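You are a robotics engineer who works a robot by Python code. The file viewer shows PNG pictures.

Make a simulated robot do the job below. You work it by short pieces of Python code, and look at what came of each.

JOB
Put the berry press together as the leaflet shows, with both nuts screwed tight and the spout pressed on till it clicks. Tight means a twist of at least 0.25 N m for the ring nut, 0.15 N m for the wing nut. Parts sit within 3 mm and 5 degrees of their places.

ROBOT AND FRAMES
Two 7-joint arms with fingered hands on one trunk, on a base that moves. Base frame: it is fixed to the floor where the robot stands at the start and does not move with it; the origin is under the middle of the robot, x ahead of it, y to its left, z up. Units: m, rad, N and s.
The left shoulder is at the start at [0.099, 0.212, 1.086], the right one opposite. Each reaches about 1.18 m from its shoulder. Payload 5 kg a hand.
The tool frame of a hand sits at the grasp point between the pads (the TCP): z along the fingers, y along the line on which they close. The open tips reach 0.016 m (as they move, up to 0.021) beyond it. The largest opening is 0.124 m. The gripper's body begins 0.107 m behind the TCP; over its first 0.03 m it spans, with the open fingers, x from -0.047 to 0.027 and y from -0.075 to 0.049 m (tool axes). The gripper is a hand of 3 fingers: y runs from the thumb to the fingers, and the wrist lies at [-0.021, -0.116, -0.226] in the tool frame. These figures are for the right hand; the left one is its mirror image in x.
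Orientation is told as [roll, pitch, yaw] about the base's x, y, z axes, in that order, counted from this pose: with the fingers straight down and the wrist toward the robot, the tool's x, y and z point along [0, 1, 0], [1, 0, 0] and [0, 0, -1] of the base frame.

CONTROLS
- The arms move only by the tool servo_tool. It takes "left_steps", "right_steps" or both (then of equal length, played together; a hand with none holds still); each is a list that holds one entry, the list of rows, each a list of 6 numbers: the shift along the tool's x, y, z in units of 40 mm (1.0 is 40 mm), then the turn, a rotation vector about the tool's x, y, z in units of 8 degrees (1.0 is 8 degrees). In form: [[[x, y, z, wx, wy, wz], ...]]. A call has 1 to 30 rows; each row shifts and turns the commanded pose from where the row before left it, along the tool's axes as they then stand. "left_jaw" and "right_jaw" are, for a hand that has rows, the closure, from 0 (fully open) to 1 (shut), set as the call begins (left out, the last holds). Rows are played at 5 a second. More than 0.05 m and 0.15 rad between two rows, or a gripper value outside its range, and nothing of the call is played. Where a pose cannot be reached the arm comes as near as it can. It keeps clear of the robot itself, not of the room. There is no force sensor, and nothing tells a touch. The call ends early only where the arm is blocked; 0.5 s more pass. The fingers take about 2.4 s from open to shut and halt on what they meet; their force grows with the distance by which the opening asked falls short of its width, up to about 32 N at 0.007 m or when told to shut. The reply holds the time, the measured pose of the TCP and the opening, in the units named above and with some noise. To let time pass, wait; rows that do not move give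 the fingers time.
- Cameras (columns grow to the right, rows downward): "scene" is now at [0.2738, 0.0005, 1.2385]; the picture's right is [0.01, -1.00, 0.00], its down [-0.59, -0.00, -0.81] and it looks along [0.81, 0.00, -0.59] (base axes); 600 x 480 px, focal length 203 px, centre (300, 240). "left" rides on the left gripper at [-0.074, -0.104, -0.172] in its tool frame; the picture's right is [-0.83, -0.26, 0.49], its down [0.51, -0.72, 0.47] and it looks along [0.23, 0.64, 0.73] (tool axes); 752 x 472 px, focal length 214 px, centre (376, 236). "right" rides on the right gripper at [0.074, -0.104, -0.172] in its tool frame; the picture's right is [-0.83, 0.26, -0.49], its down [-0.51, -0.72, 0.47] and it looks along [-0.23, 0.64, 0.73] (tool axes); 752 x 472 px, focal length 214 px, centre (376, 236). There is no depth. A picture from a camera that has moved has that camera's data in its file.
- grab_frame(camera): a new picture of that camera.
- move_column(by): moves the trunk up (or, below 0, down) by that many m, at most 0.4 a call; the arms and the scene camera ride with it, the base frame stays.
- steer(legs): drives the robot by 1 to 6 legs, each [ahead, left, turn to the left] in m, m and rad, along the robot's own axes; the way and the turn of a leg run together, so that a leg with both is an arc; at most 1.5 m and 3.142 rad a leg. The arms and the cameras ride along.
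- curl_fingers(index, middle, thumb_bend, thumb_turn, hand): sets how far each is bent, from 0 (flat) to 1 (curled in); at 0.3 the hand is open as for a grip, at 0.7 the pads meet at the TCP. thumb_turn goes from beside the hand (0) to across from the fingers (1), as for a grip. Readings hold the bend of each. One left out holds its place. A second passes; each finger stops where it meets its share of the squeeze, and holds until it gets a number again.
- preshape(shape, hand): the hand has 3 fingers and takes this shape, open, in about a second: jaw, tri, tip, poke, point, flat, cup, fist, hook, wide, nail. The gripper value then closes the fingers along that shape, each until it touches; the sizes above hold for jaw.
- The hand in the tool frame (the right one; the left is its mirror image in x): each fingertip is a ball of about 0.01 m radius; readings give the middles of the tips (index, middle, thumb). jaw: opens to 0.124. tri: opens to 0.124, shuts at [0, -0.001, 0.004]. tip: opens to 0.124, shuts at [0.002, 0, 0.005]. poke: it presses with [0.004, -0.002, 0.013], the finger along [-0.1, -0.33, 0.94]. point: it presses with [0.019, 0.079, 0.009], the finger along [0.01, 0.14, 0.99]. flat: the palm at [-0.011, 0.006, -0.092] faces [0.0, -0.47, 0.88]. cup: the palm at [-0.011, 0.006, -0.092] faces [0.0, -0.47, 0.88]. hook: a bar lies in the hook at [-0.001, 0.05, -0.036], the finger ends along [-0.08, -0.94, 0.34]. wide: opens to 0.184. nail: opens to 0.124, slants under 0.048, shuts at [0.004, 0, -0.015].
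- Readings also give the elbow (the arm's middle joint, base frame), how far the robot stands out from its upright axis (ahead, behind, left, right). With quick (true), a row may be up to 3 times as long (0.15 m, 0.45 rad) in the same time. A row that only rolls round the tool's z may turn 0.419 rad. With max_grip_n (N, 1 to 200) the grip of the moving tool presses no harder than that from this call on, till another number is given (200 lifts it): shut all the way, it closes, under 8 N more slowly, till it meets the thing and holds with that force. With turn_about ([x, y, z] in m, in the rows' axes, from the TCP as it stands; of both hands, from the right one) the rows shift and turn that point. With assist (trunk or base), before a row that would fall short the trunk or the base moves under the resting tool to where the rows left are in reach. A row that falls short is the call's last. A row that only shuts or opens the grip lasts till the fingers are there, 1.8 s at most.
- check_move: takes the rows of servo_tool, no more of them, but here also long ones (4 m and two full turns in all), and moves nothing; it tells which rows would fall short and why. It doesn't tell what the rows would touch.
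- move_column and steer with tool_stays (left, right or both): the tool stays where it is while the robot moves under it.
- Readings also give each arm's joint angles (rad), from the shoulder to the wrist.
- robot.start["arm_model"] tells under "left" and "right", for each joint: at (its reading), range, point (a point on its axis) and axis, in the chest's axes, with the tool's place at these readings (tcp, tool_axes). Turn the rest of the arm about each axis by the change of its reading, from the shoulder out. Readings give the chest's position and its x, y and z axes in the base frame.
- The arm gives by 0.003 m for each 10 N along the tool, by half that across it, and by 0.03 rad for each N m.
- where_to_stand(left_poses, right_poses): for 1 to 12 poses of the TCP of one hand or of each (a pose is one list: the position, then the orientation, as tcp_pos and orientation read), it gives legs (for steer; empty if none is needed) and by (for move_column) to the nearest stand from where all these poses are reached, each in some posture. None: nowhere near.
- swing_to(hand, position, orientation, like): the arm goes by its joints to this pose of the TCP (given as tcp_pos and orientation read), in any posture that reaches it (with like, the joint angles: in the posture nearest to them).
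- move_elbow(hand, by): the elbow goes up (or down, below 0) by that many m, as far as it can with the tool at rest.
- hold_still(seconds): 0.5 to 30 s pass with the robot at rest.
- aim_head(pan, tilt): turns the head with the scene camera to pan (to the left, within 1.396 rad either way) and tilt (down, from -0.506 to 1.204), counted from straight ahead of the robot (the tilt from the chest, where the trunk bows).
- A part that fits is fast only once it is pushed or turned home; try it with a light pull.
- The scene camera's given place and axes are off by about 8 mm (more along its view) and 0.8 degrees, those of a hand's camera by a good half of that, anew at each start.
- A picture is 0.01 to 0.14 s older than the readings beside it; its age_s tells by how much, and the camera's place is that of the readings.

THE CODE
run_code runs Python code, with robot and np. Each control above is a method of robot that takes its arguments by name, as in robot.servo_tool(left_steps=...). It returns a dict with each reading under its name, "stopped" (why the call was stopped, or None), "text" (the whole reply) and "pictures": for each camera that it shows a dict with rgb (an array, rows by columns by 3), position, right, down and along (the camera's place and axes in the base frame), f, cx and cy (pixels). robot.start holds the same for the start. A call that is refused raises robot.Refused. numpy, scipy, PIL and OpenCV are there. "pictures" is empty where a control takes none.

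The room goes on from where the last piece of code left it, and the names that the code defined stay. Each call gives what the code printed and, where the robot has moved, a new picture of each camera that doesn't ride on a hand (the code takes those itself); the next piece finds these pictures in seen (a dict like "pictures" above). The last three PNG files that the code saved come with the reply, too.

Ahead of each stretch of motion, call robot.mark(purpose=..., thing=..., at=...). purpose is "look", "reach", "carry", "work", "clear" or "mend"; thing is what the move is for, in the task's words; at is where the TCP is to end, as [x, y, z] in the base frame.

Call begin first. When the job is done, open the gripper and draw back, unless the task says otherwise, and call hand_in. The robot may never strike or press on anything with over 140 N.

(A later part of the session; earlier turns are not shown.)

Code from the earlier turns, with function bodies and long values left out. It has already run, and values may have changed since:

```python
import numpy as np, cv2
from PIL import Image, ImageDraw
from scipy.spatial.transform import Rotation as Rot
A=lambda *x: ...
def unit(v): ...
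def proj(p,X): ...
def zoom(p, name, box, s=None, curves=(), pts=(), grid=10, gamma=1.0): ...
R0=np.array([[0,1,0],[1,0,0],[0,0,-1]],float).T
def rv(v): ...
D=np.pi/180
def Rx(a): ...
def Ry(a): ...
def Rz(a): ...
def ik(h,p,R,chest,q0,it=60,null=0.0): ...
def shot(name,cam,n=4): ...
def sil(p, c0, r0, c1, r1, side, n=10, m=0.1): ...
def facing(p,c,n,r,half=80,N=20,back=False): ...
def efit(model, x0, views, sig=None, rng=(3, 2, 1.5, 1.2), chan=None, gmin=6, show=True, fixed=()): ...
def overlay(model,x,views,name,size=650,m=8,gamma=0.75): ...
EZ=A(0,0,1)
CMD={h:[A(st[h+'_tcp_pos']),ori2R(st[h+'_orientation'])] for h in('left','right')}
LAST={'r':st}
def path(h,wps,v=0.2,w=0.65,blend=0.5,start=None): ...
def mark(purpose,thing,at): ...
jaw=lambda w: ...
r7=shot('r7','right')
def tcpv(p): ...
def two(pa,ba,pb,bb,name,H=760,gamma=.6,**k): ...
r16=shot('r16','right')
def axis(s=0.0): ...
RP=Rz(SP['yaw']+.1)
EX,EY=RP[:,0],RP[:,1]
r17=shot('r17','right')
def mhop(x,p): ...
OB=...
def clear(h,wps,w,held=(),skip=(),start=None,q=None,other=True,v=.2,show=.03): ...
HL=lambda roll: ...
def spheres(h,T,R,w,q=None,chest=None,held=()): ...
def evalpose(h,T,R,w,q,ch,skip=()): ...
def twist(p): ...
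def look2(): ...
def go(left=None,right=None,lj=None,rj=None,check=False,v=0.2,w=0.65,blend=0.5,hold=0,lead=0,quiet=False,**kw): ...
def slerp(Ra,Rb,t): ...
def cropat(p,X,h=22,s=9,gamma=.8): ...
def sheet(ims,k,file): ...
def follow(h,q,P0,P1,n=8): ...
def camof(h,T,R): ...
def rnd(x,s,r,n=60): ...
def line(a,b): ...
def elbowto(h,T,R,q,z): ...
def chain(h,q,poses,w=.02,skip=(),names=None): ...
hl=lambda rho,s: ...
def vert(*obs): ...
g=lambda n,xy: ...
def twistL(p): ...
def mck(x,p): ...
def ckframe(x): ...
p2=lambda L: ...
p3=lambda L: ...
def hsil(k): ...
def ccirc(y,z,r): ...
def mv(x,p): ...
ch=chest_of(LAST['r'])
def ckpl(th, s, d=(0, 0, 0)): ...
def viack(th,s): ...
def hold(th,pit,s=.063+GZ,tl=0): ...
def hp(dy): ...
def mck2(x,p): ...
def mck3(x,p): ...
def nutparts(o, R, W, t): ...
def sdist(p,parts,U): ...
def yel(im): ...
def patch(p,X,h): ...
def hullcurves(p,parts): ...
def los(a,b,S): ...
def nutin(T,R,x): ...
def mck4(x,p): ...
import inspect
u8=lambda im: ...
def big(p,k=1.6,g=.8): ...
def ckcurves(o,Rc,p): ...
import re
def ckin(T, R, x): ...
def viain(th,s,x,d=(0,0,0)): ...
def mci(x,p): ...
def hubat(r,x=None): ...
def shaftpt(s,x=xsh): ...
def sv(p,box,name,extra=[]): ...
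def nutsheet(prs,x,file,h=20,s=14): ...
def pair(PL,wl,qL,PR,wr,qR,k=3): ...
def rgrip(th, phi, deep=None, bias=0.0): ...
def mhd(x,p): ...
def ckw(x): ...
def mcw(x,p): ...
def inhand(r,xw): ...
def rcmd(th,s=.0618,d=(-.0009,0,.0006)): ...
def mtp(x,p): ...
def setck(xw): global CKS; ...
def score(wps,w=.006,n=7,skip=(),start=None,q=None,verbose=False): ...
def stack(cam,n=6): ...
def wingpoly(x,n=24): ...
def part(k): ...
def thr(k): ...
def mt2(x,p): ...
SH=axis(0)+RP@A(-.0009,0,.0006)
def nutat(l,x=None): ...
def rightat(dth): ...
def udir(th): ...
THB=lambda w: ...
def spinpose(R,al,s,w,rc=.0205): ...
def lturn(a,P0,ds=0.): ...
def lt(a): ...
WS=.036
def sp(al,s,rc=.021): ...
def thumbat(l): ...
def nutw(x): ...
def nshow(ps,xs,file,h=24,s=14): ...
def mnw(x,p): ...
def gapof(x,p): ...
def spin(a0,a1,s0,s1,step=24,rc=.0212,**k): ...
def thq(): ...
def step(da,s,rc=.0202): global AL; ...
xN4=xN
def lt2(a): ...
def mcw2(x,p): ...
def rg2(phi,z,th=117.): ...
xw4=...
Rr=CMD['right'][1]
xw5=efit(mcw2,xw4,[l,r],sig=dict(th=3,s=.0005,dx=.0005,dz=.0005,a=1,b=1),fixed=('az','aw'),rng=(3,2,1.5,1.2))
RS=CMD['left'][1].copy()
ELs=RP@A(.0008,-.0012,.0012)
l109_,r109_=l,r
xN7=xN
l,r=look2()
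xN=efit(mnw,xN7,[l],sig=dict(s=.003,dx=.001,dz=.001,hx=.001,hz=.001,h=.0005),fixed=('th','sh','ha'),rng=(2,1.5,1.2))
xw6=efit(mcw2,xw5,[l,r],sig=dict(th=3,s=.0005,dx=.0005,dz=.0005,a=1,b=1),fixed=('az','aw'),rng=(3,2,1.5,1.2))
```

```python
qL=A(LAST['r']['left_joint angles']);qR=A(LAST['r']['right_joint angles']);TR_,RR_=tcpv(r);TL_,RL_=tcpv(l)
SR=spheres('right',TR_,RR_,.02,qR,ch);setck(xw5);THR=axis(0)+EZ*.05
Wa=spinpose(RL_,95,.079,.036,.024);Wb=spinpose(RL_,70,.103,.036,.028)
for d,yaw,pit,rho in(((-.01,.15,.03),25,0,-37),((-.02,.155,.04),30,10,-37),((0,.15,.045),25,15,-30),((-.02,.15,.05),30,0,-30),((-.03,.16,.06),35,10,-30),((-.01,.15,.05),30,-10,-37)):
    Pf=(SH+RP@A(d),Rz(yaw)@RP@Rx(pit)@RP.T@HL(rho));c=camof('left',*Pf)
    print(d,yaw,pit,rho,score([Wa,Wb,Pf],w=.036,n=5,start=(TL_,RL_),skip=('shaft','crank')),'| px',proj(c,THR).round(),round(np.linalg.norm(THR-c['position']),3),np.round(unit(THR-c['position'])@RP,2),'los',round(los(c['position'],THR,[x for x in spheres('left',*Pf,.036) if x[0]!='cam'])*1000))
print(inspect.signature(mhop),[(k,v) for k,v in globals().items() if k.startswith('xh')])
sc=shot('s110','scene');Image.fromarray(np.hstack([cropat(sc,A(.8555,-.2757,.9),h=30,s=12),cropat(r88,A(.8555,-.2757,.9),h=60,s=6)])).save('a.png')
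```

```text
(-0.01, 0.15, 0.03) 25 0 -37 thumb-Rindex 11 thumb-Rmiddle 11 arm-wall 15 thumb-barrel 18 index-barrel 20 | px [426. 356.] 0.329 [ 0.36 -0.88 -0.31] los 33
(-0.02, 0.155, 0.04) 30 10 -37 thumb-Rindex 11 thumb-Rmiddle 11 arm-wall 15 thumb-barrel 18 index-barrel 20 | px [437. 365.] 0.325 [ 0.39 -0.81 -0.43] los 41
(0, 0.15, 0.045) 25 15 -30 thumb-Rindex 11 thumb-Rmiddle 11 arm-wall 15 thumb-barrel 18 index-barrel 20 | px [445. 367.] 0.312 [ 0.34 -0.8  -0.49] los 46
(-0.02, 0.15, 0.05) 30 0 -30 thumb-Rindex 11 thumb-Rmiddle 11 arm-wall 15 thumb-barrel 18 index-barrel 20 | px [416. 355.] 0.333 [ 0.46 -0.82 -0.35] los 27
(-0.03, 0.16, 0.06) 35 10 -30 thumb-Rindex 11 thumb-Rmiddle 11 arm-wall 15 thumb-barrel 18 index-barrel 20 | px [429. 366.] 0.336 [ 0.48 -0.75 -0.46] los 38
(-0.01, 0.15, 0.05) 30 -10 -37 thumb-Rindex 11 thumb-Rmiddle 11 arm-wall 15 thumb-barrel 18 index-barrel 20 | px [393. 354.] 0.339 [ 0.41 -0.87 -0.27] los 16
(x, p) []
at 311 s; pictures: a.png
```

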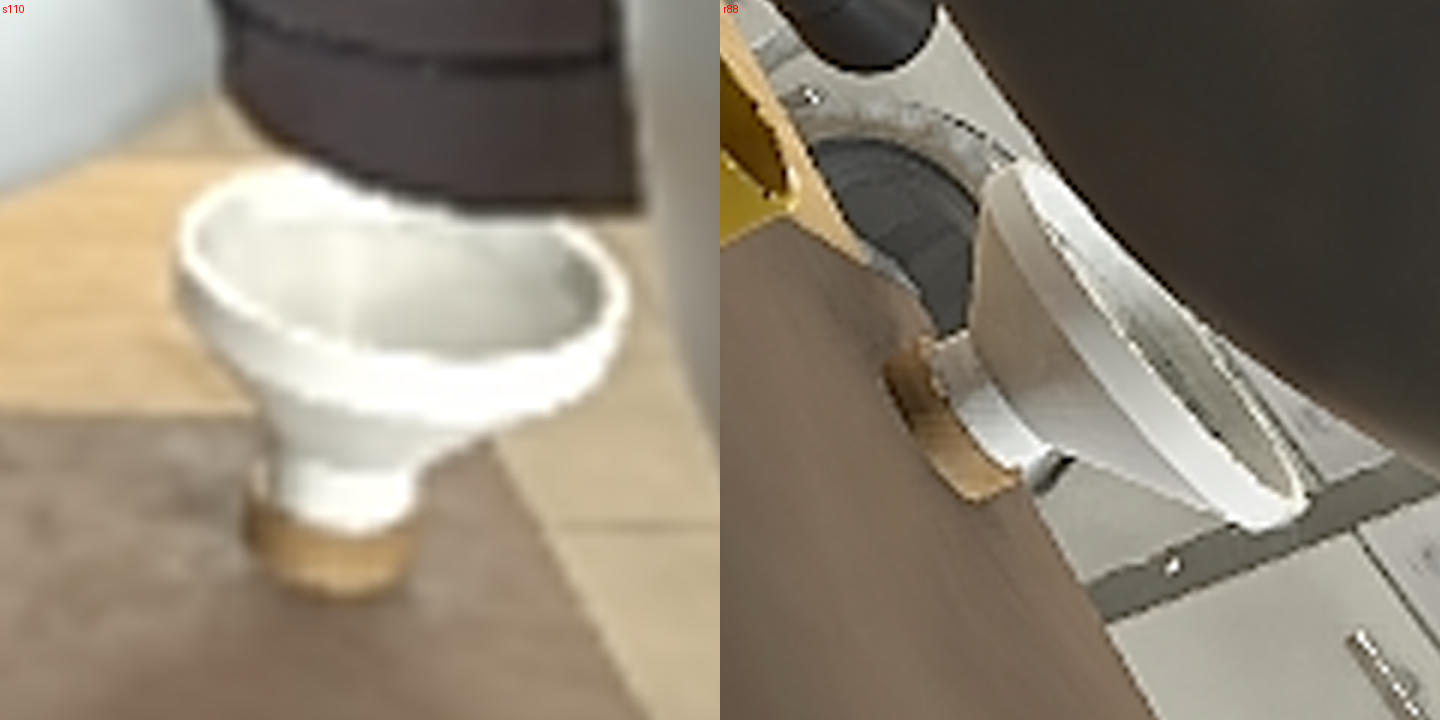

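```python
Pf=(SH+RP@A(-.02,.155,.04),Rz(30)@RP@Rx(10)@RP.T@HL(-37))
mark('clear','wing nut',Pf[0])
go(left=[(Wa[0]+ELs,RS,.05),(Wb[0]+ELs,RS,.08),Pf+(.12,)],blend=.3)
l,r=look2();print(twistL(l),twist(r))
xw7=efit(mcw2,xw5,[l,r],sig=dict(th=3,s=.0005,dx=.0005,dz=.0005,a=1,b=1),fixed=('az','aw'),rng=(3,2,1.5,1.2));print(inhand(r,xw7))
Image.fromarray(np.vstack([big(l),big(r)])).save('b.png')
Image.fromarray(np.hstack([cropat(l,axis(.05),h=40,s=9),cropat(r,axis(.05),h=60,s=6)])).save('a.png')
```

```text
left tcp [0.8564 0.3102 1.0105] err mm [-0.4  2.  -1. ] deg [ 0.29 -0.26  0.25] w 0.0366 elbow [0.27 0.66 1.09] q [ 2.21  1.27 -1.55  1.84  1.48 -0.55  2.11] t 313.5
(array([-0.5,  1.1, -2.1]), array([ 0.33, -0.17,  0.26])) (array([-0.7,  1.1, -3.8]), array([0.26, 0.17, 0.11]))
th=124.5167(0.9219) s=0.0626(0.0006) dx=-0.0046(0.0008) dz=-0.0008(0.0009) a=1.4056(0.4810) b=2.9967(0.9880) | n 16 med 0.31
(array([ 1.4, -5.2, -2.2]), array([ 0.998, -0.046, -0.05 ]), np.float64(72.7))
at 314 s; pictures: scene, b.png, a.png
```

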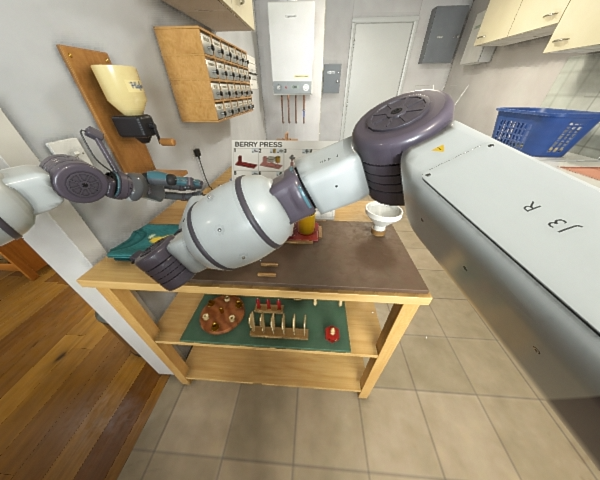

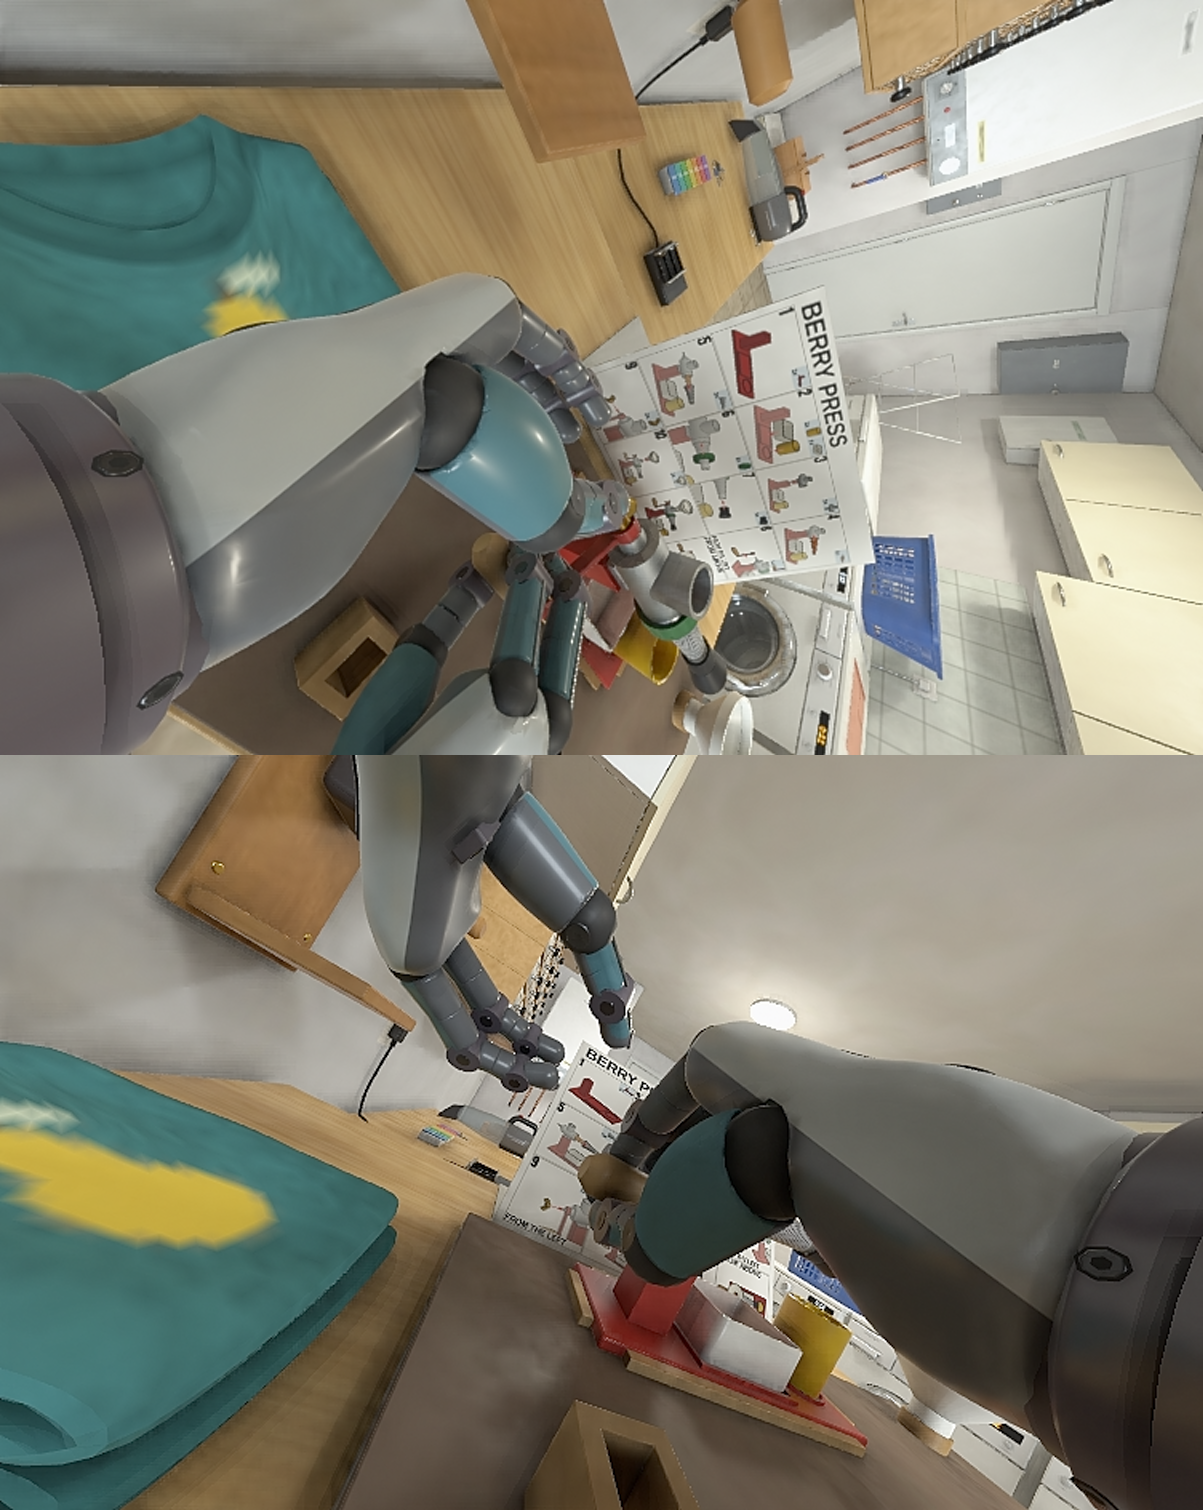

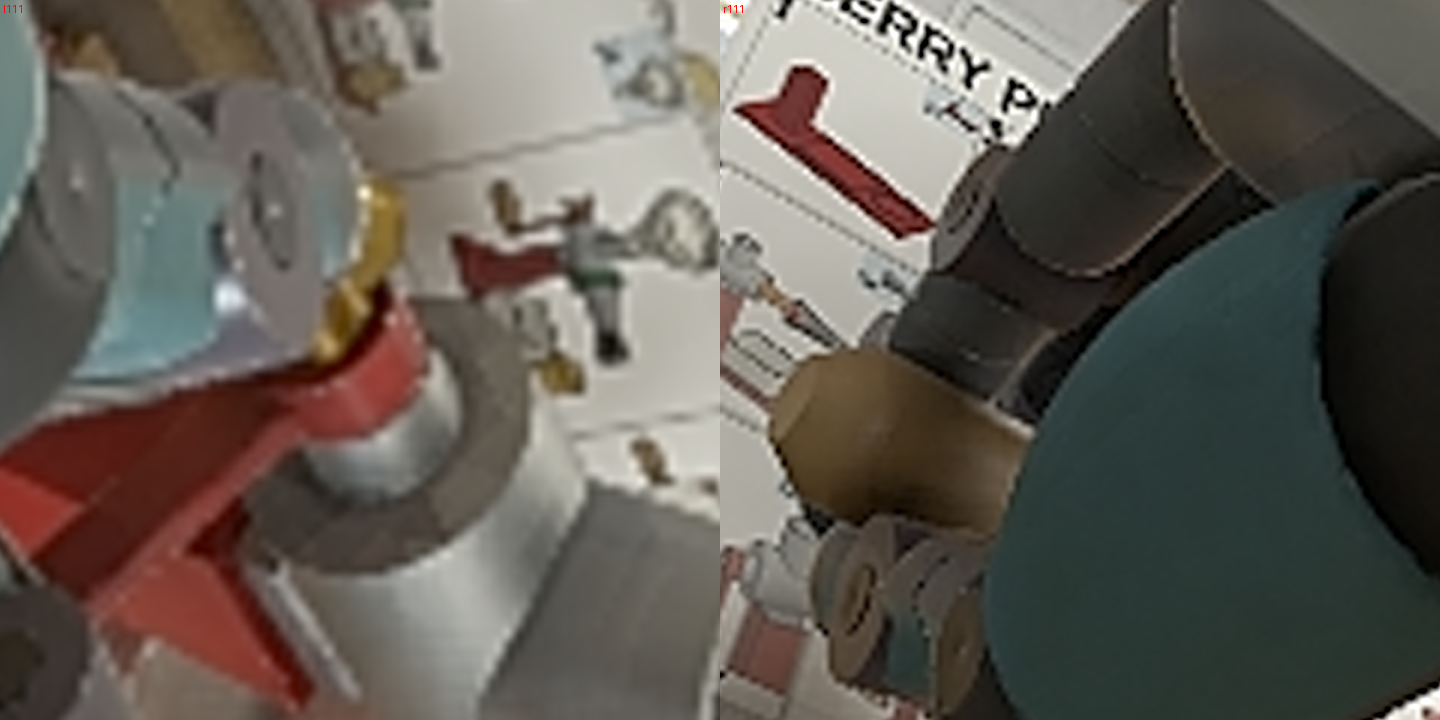

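```python
HP=A(.8555,-.2757,.9)
c=[]
for k,v in list(globals().items()):
    if re.fullmatch(r'[lr]\d+',k) and isinstance(v,dict) and 'e' in v and v.get('name')==k:
        d=HP-v['position'];
        if d@v['along']>0:
            u=proj(v,HP)
            if 40<u[0]<712 and 30<u[1]<442: c.append((round(np.linalg.norm(d),2),k,u.round()))
c.sort(key=lambda t:t[0]);print(c[:24])
sheet([cropat(globals()[k],HP,h=round(.085/d*214*1.5),s=150/round(.085/d*214*1.5)+1e-9) for d,k,u in c[:24]],6,'a.png')
```

```text
[(np.float64(0.3), 'r5', array([498., 323.])), (np.float64(0.3), 'r6', array([498., 323.])), (np.float64(0.35), 'r1', array([419., 212.])), (np.float64(0.35), 'l75', array([401.,  74.])), (np.float64(0.36), 'l74', array([416.,  92.])), (np.float64(0.36), 'l76', array([406.,  88.])), (np.float64(0.37), 'r70', array([364., 273.])), (np.float64(0.37), 'r71', array([365., 272.])), (np.float64(0.37), 'r73', array([365., 272.])), (np.float64(0.37), 'r74', array([365., 272.])), (np.float64(0.37), 'r75', array([365., 272.])), (np.float64(0.37), 'r76', array([365., 272.])), (np.float64(0.38), 'r7', array([549., 367.])), (np.float64(0.4), 'r16', array([482., 359.])), (np.float64(0.41), 'r58', array([512., 260.])), (np.float64(0.41), 'r65', array([425., 297.])), (np.float64(0.41), 'r66', array([425., 298.])), (np.float64(0.41), 'r67', array([425., 297.])), (np.float64(0.41), 'r68', array([425., 297.])), (np.float64(0.41), 'r69', array([425., 297.])), (np.float64(0.43), 'r57', array([481., 270.])), (np.float64(0.44), 'r17', array([514., 375.])), (np.float64(0.45), 'r31', array([549., 293.])), (np.float64(0.46), 'r30', array([535., 296.]))]
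at 314 s; pictures: a.png
```

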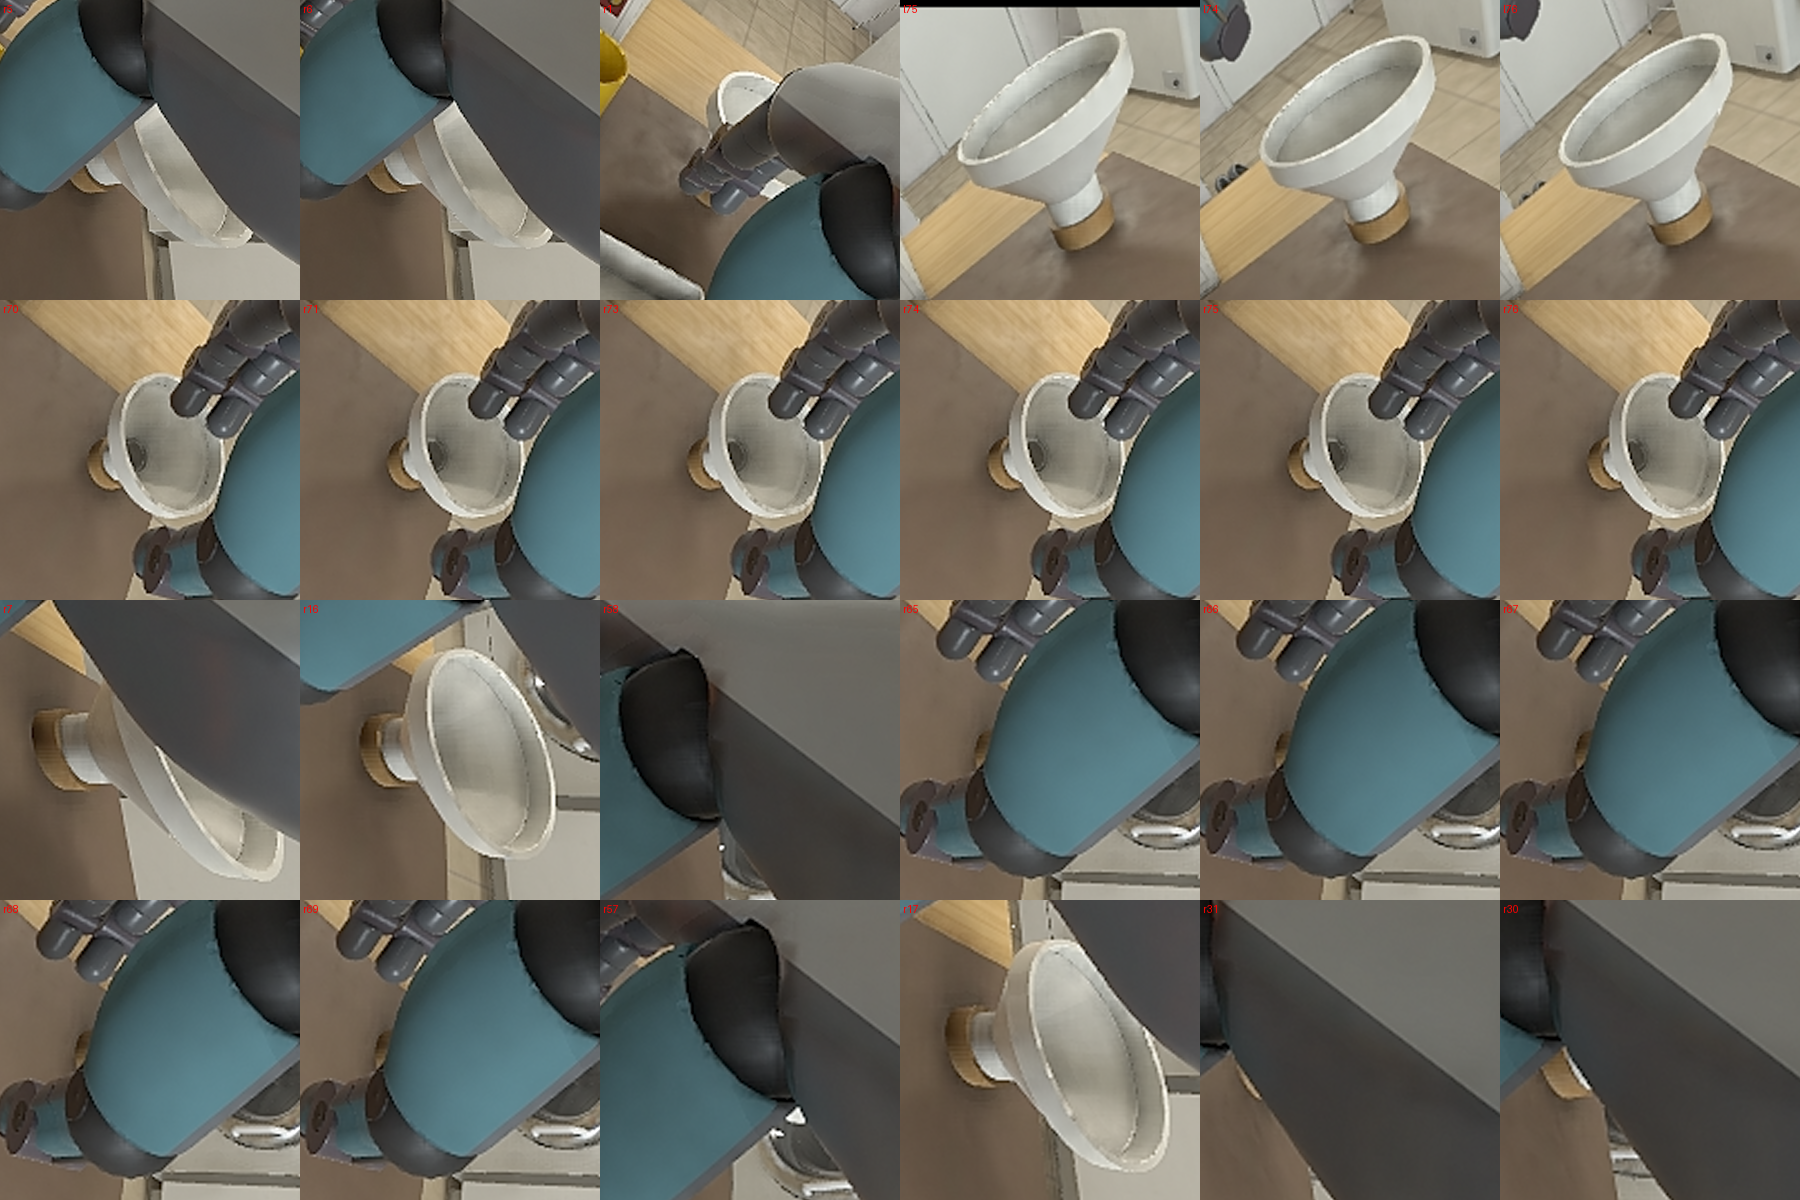

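```python
def hopf(x): return A(x['x'],x['y'],x['z']),Rx(x['rx'])@Ry(x['ry'])
def mhp(x,p):
    o,R=hopf(x);n=R[:,2];nm=p['name'];cs=[]
    if nm in('l75','l76','r16'):
        cs+=[(facing(p,o,n,x['R'],85,24,back=True),None),(facing(p,o,n,x['R']-x['t'],60,16),None),(facing(p,o-n*x['hb'],n,x['R'],60,16),None)]
        cs+=[(sil(p,o-n*(x['hb']+.003),x['R']-.003*x['k'],o-n*(x['hb']+.03),x['R']-.03*x['k'],k,6),None) for k in(1,-1) if nm!='r16']
    if nm=='r71': cs+=[(facing(p,o,n,x['R']-x['t'],80,16),None),(facing(p,o-n*x['hb'],n,x['R'],80,16),None)]
    if nm in('l75','l76','r7','r17'):
        cs+=[(sil(p,o-n*.062,x['rn'],o-n*.072,x['rn'],k,5),None) for k in(1,-1)]
        cs+=[(facing(p,A(x['sx'],x['sy'],x['sz']),EZ,x['rs'],50,10),None),(facing(p,A(x['sx'],x['sy'],x['mz']),EZ,x['rs'],60,10),None)]
    return cs
x0=dict(x=.8555,y=-.2757,z=.935,rx=0.,ry=0.,R=.055,t=.003,hb=.012,k=.85,rn=.0185,sx=.8555,sy=-.2757,sz=.855,rs=.0215,mz=.836)
VH=[l75,l76,r16,r71,r7,r17]
overlay(mhp,x0,VH,'a.png',size=560,m=10)
```

```text
at 314 s; pictures: a.png
```

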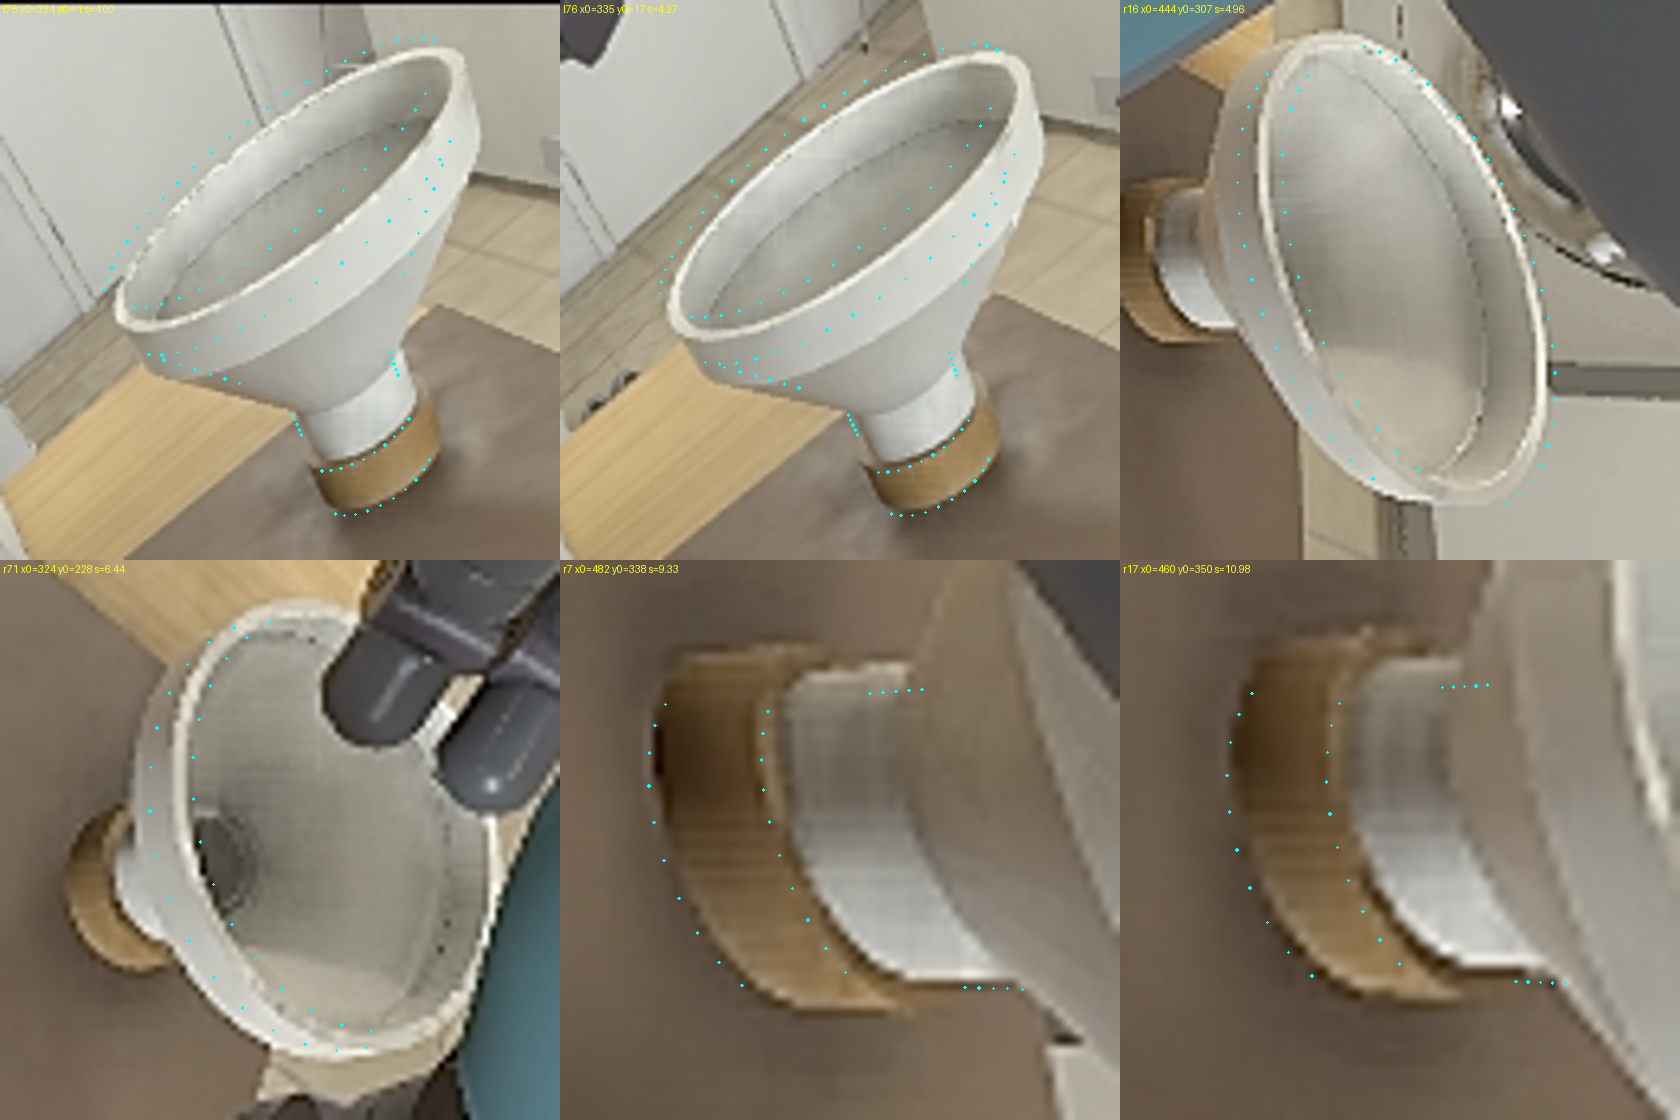

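```python
x0.update(x=.8575,y=-.275,z=.9305,R=.056,hb=.0135,rn=.019,sx=.8572,sy=-.275,sz=.854)
xh=efit(mhp,x0,VH,sig=dict(rx=1.,ry=1.,t=.0007,hb=.002,k=.1,rn=.002,mz=.001),rng=(3,2,1.5,1.2))
overlay(mhp,xh,VH,'a.png',size=560,m=10)
# leaflet panel 10 from the closest view
p=r87;Image.fromarray(np.hstack([zoom(l86,'b.png',(430,235,560,335),s=7,gamma=.9,grid=0)])).save('b.png')
```

```text
x=0.8596(0.0001) y=-0.2797(0.0001) z=0.9298(0.0001) rx=0.2164(0.0701) ry=0.6053(0.0640) R=0.0573(0.0001) t=-0.0007(0.0003) hb=0.0172(0.0002) k=0.9234(0.0080) rn=0.0200(0.0001) sx=0.8594(0.0003) sy=-0.2799(0.0003) sz=0.8560(0.0004) rs=0.0232(0.0005) mz=0.8351(0.0005) | n 334 med 0.15
b.png box (430, 235, 560, 335) scale 7
at 314 s; pictures: a.png, b.png
```

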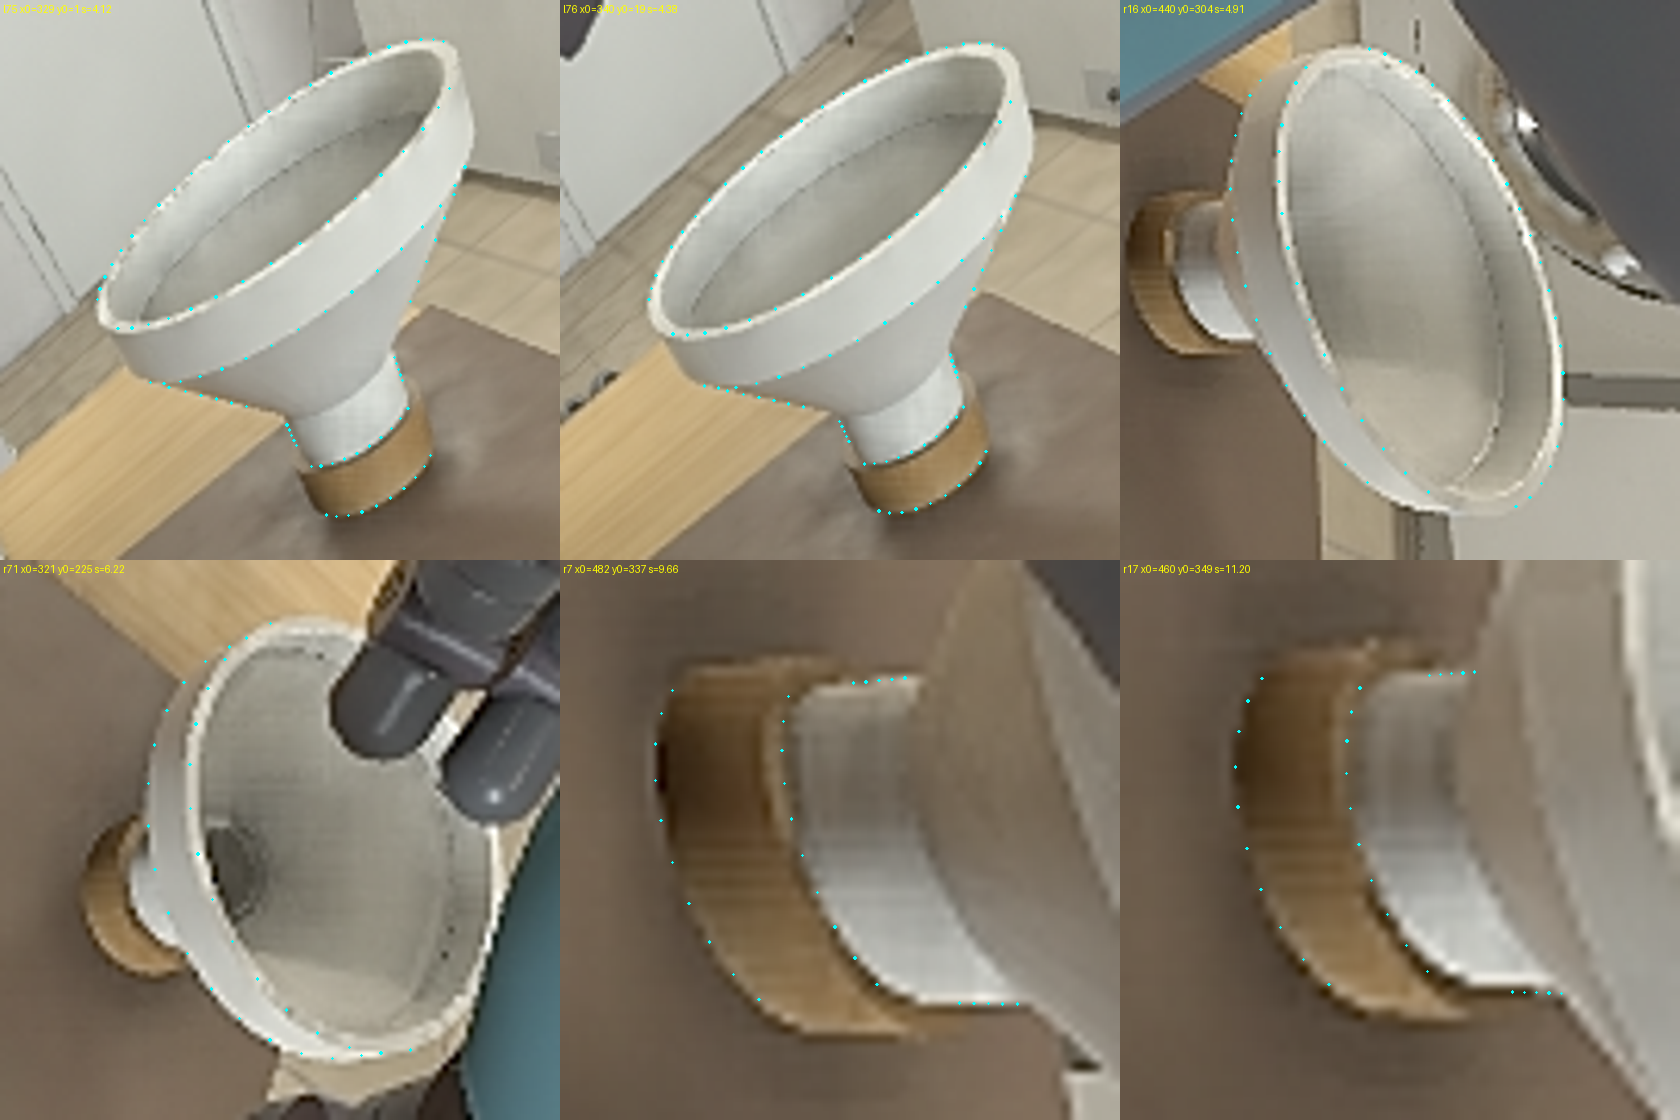

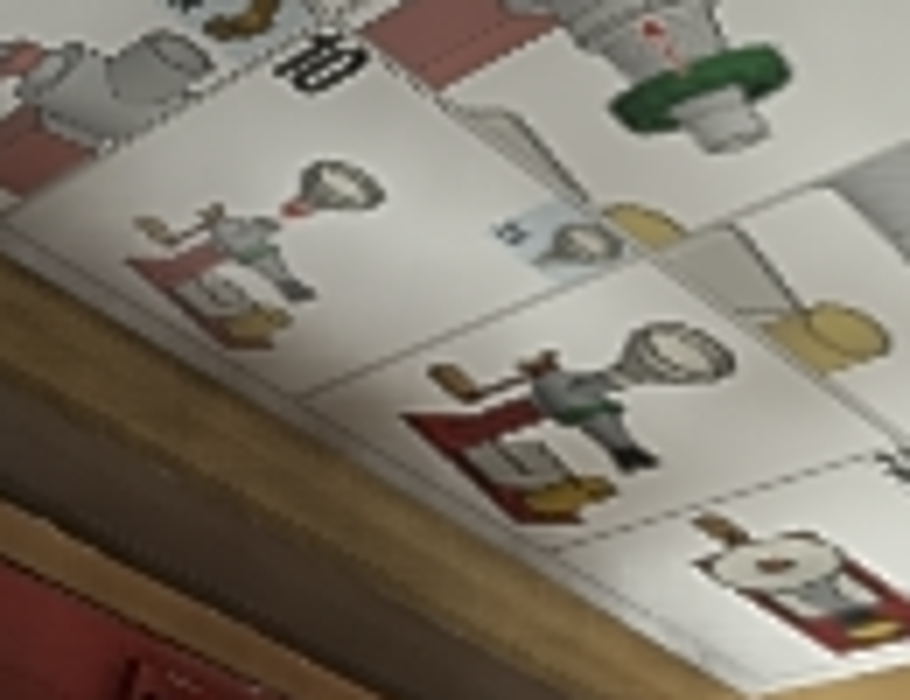

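```python
qL=A(LAST['r']['left_joint angles']);qR=A(LAST['r']['right_joint angles']);TR_,RR_=tcpv(r);EOr=CMD['right'][0]-TR_;Rc0=CMD['right'][1].copy()
h0=TR_+RR_@A(0,-.0019,-.0035)
def low(d): return SH+rv(-EY*d*D)@(h0-SH)-RR_@A(0,-.0019,-.0035-.0125*d*D),RR_
def nutob(X):
    d=(X-SH)@RP;return np.hypot(max(np.hypot(d[0],d[2])-.019,0),max(abs(d[1]-.073)-.0105,0))
OB['nut']=nutob
for d in(12,20,24):
    P=low(d);q=follow('right',qR,(TR_,RR_),P);print(d,P[0].round(3),[evalpose('right',*P,w,q,ch,('crank','shaft'))[1:] for w in(.02,.036)])
HO,HR_=hopf(xh);Rhop=Rz(12)@R0
Thop=HO+A(0,0,-.0075)-Rhop@A(-.0015,0,0)
Pl=low(22);Wr1=(Pl[0]-RR_[:,2]*.055,RR_);Wr2=(A(.745,.15,1.0),slerp(RR_,Rhop,.35));Wr3=(A(.78,-.12,1.03),slerp(RR_,Rhop,.85));Wr4=(Thop+A(-.005,.01,.055),Rhop);Wr5=(Thop+A(0,0,.032),Rhop)
setck({**xw5,'th':165.})
q=follow('right',qR,(TR_,RR_),Pl)
clear('right',[Wr1],.036,start=Pl,q=q,skip=('crank','shaft'),show=.04)
q=follow('right',q,Pl,Wr1)
clear('right',[Wr2,Wr3,Wr4,Wr5],.124,start=Wr1,q=q,show=.06)
print(Thop)
```

```text
12 [0.816 0.252 0.909] [(np.float64(1.6549310470170477e-05), 'middle-nut 22 middle-barrel 31 index-nut 33 thumb-block 39'), (np.float64(1.6549310470170477e-05), 'middle-nut 16 middle-barrel 26 index-nut 27 thumb-block 33')]
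20 [0.826 0.251 0.9  ] [(np.float64(1.4663383926707446e-05), 'middle-nut 17 middle-barrel 27 index-nut 30 thumb-table 33'), (np.float64(1.4663383926707446e-05), 'middle-nut 11 middle-barrel 24 index-nut 25 thumb-table 27')]
24 [0.832 0.251 0.896] [(np.float64(1.7380655397830435e-05), 'middle-nut 14 middle-barrel 25 index-nut 28 thumb-table 29'), (np.float64(1.7380655397830435e-05), 'middle-nut 8 middle-barrel 22 thumb-table 22 index-nut 23')]
middle-nut 10@0; middle-barrel 23@0; index-nut 24@0; thumb-table 25@0; thumb-block 33@29 | ik 0.000 [ 2.47 -0.09 -2.05  1.76 -2.8   1.75 -0.99] elbow [ 0.56 -0.14  1.2 ]
thumb-block -4@0; thumb-hopper 11@39; middle-nut 13@0; index-hopper 14@39; middle-hopper 16@39; index-nut 18@3; middle-barrel 18@4; index-other thumb 23@0; middle-throat 24@8; thumb-table 24@0; middle-crank 25@2; index-throat 28@10; middle-shaft 29@0; index-barrel 29@5; index-shaft 35@2; index-crank 35@4; index-spout 39@21; middle-spout 40@19; index-ring 41@14; middle-other thumb 42@0; middle-ring 44@12; index-other middle 47@0; index-scr 48@17; middle-scr 49@16; index-other index 59@0 | ik 0.000 [ 2.63  0.93 -1.98  1.68 -1.68  0.94 -2.54] elbow [ 0.39 -0.58  1.2 ]
[ 0.8593 -0.2782  0.9223]
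at 314 s; pictures: none, as the robot has not moved
```

```python
def timecheck(h,wps,w0,w1,start,q,lead=0,v=.2,w=.65,blend=.5,skip=(),k=6):
    X=path(h,wps,v,w,blend,start=start);o={};SO=spheres('left',*tcpv(l),.036,qL,ch)
    for i in range(0,len(X),10):
        T,R=X[i,:3],Rot.from_quat(X[i,3:]).as_matrix();q,e,_=ik(h,T,R,ch,q,it=10);t=i*.01+lead*.2+.25;ww=min(w1,w0+t*.052)
        for nm,c,rr in spheres(h,T,R,ww,q,ch):
            for kk,f in OB.items():
                if kk not in skip: d=f(c)-rr;o[nm,kk]=min(o.get((nm,kk),(9,0)),(d,i))
            for m,d,s_ in SO: o[nm,'L'+m]=min(o.get((nm,'L'+m),(9,0)),(np.linalg.norm(c-d)-rr-s_,i))
    print(len(X)*.01,'s',' '.join('%s-%s %.0f@%d'%(*kk,d*1000,i) for kk,(d,i) in sorted(o.items(),key=lambda t:t[1])[:k]))
Pl=low(20);q=follow('right',qR,(TR_,RR_),Pl)
Wr1=(Pl[0]-RR_[:,2]*.05+A(0,-.003,.008),RR_,.12);Wr2=(A(.735,.15,1.0),slerp(RR_,Rhop,.35),.22);Wr3=(A(.775,-.12,1.03),slerp(RR_,Rhop,.85),.28);Wr4=(Thop+A(-.005,.015,.06),Rhop,.25);Wr5=(Thop+A(0,0,.032),Rhop,.1)
timecheck('right',[Wr1,Wr2,Wr3,Wr4,Wr5],.02,.124,Pl,q,lead=1,skip=('crank',),k=10)
```

```text
3.5700000000000003 s middle-nut 5@30 thumb-hopper 11@350 index-hopper 14@350 middle-hopper 16@350 index-nut 18@30 middle-barrel 20@30 middle-shaft 20@30 thumb-block 21@60 thumb-table 23@10 index-shaft 33@30
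at 314 s; pictures: none, as the robot has not moved
```

```python
Pl=low(18);Wr1=(Pl[0]-RR_[:,2]*.05+A(0,-.003,.008),RR_,.12)
mark('carry','crank',Pl[0])
go(right=[(low(d)[0]+EOr,Rc0,.05) for d in(6,12,18)],blend=.2,max_grip_n=6,lead=1,quiet=True)
mark('reach','hopper',Thop)
EOh=A(.001,0,.003)
go(right=[(Wr1[0]+EOr,Rc0,.12),Wr2,Wr3,(Wr4[0]+EOh,)+Wr4[1:],(Wr5[0]+EOh,)+Wr5[1:]],rj=0,blend=.4,max_grip_n=15)
l,r=look2();print(twist(r),LAST['r']['right_fingertips'])
def mhp2(x,p):
    o,R=hopf(x);n=R[:,2]
    return [(facing(p,o,n,x['R'],75,20),None),(facing(p,o-n*x['hb'],n,x['R'],60,16),None),(facing(p,o,n,x['R'],100,30,back=True),None)]
overlay(mhp2,xh,[r],'a.png',size=800,m=14)
Image.fromarray(np.vstack([big(l),big(r)])).save('b.png')
```

```text
Traceback (most recent call last):
  File "code211", line 6, in <module>
    go(right=[(Wr1[0]+EOr,Rc0,.12),Wr2,Wr3,(Wr4[0]+EOh,)+Wr4[1:],(Wr5[0]+EOh,)+Wr5[1:]],rj=0,blend=.4,max_grip_n=15)
    ~~^^^^^^^^^^^^^^^^^^^^^^^^^^^^^^^^^^^^^^^^^^^^^^^^^^^^^^^^^^^^^^^^^^^^^^^^^^^^^^^^^^^^^^^^^^^^^^^^^^^^^^^^^^^^^^
  File "code88", line 13, in go
    r=robot.servo_tool(**a)
Refused: row 8 steps farther than a row can; nothing moved
at 315 s; pictures: scene
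```

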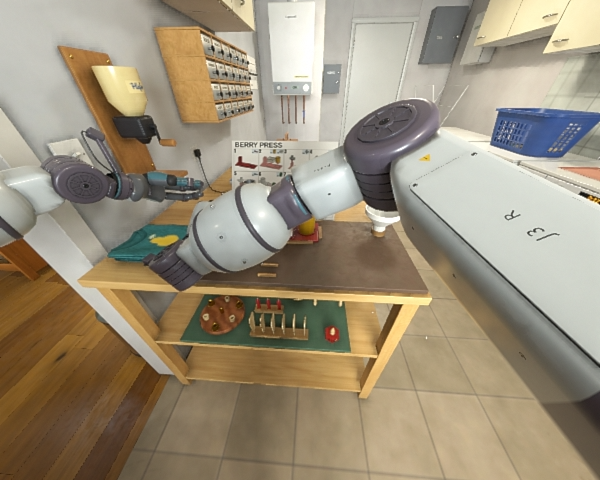

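```python
go(right=[(Wr1[0]+EOr,Rc0,.12),Wr2,Wr3[:2]+(.235,),(Wr4[0]+EOh,Rhop,.22),(Wr5[0]+EOh,)+Wr5[1:]],rj=0,blend=.4,max_grip_n=15)
l,r=look2();print(twist(r),LAST['r']['right_fingertips'])
def mhp2(x,p):
    o,R=hopf(x);n=R[:,2]
    return [(facing(p,o,n,x['R'],75,20),None),(facing(p,o-n*x['hb'],n,x['R'],60,16),None),(facing(p,o,n,x['R'],100,30,back=True),None)]
overlay(mhp2,xh,[r],'a.png',size=800,m=14)
Image.fromarray(np.vstack([big(l),big(r)])).save('b.png')
```

```text
right tcp [ 0.8554 -0.2759  0.9536] err mm [-4.8  2.3 -3.6] deg [ 0.    0.07 -0.2 ] w 0.1166 elbow [ 0.39 -0.58  1.17] q [ 2.53  0.96 -1.82  1.69 -1.73  1.01 -2.54] t 319.7
(array([-3.7,  2.1, -3.8]), array([ 0.08,  0.03, -0.29])) [[0.0079, 0.0697, 0.0046], [-0.015, 0.0719, 0.0058], [0.0002, -0.0724, 0.0023]]
at 320 s; pictures: scene, a.png, b.png
```

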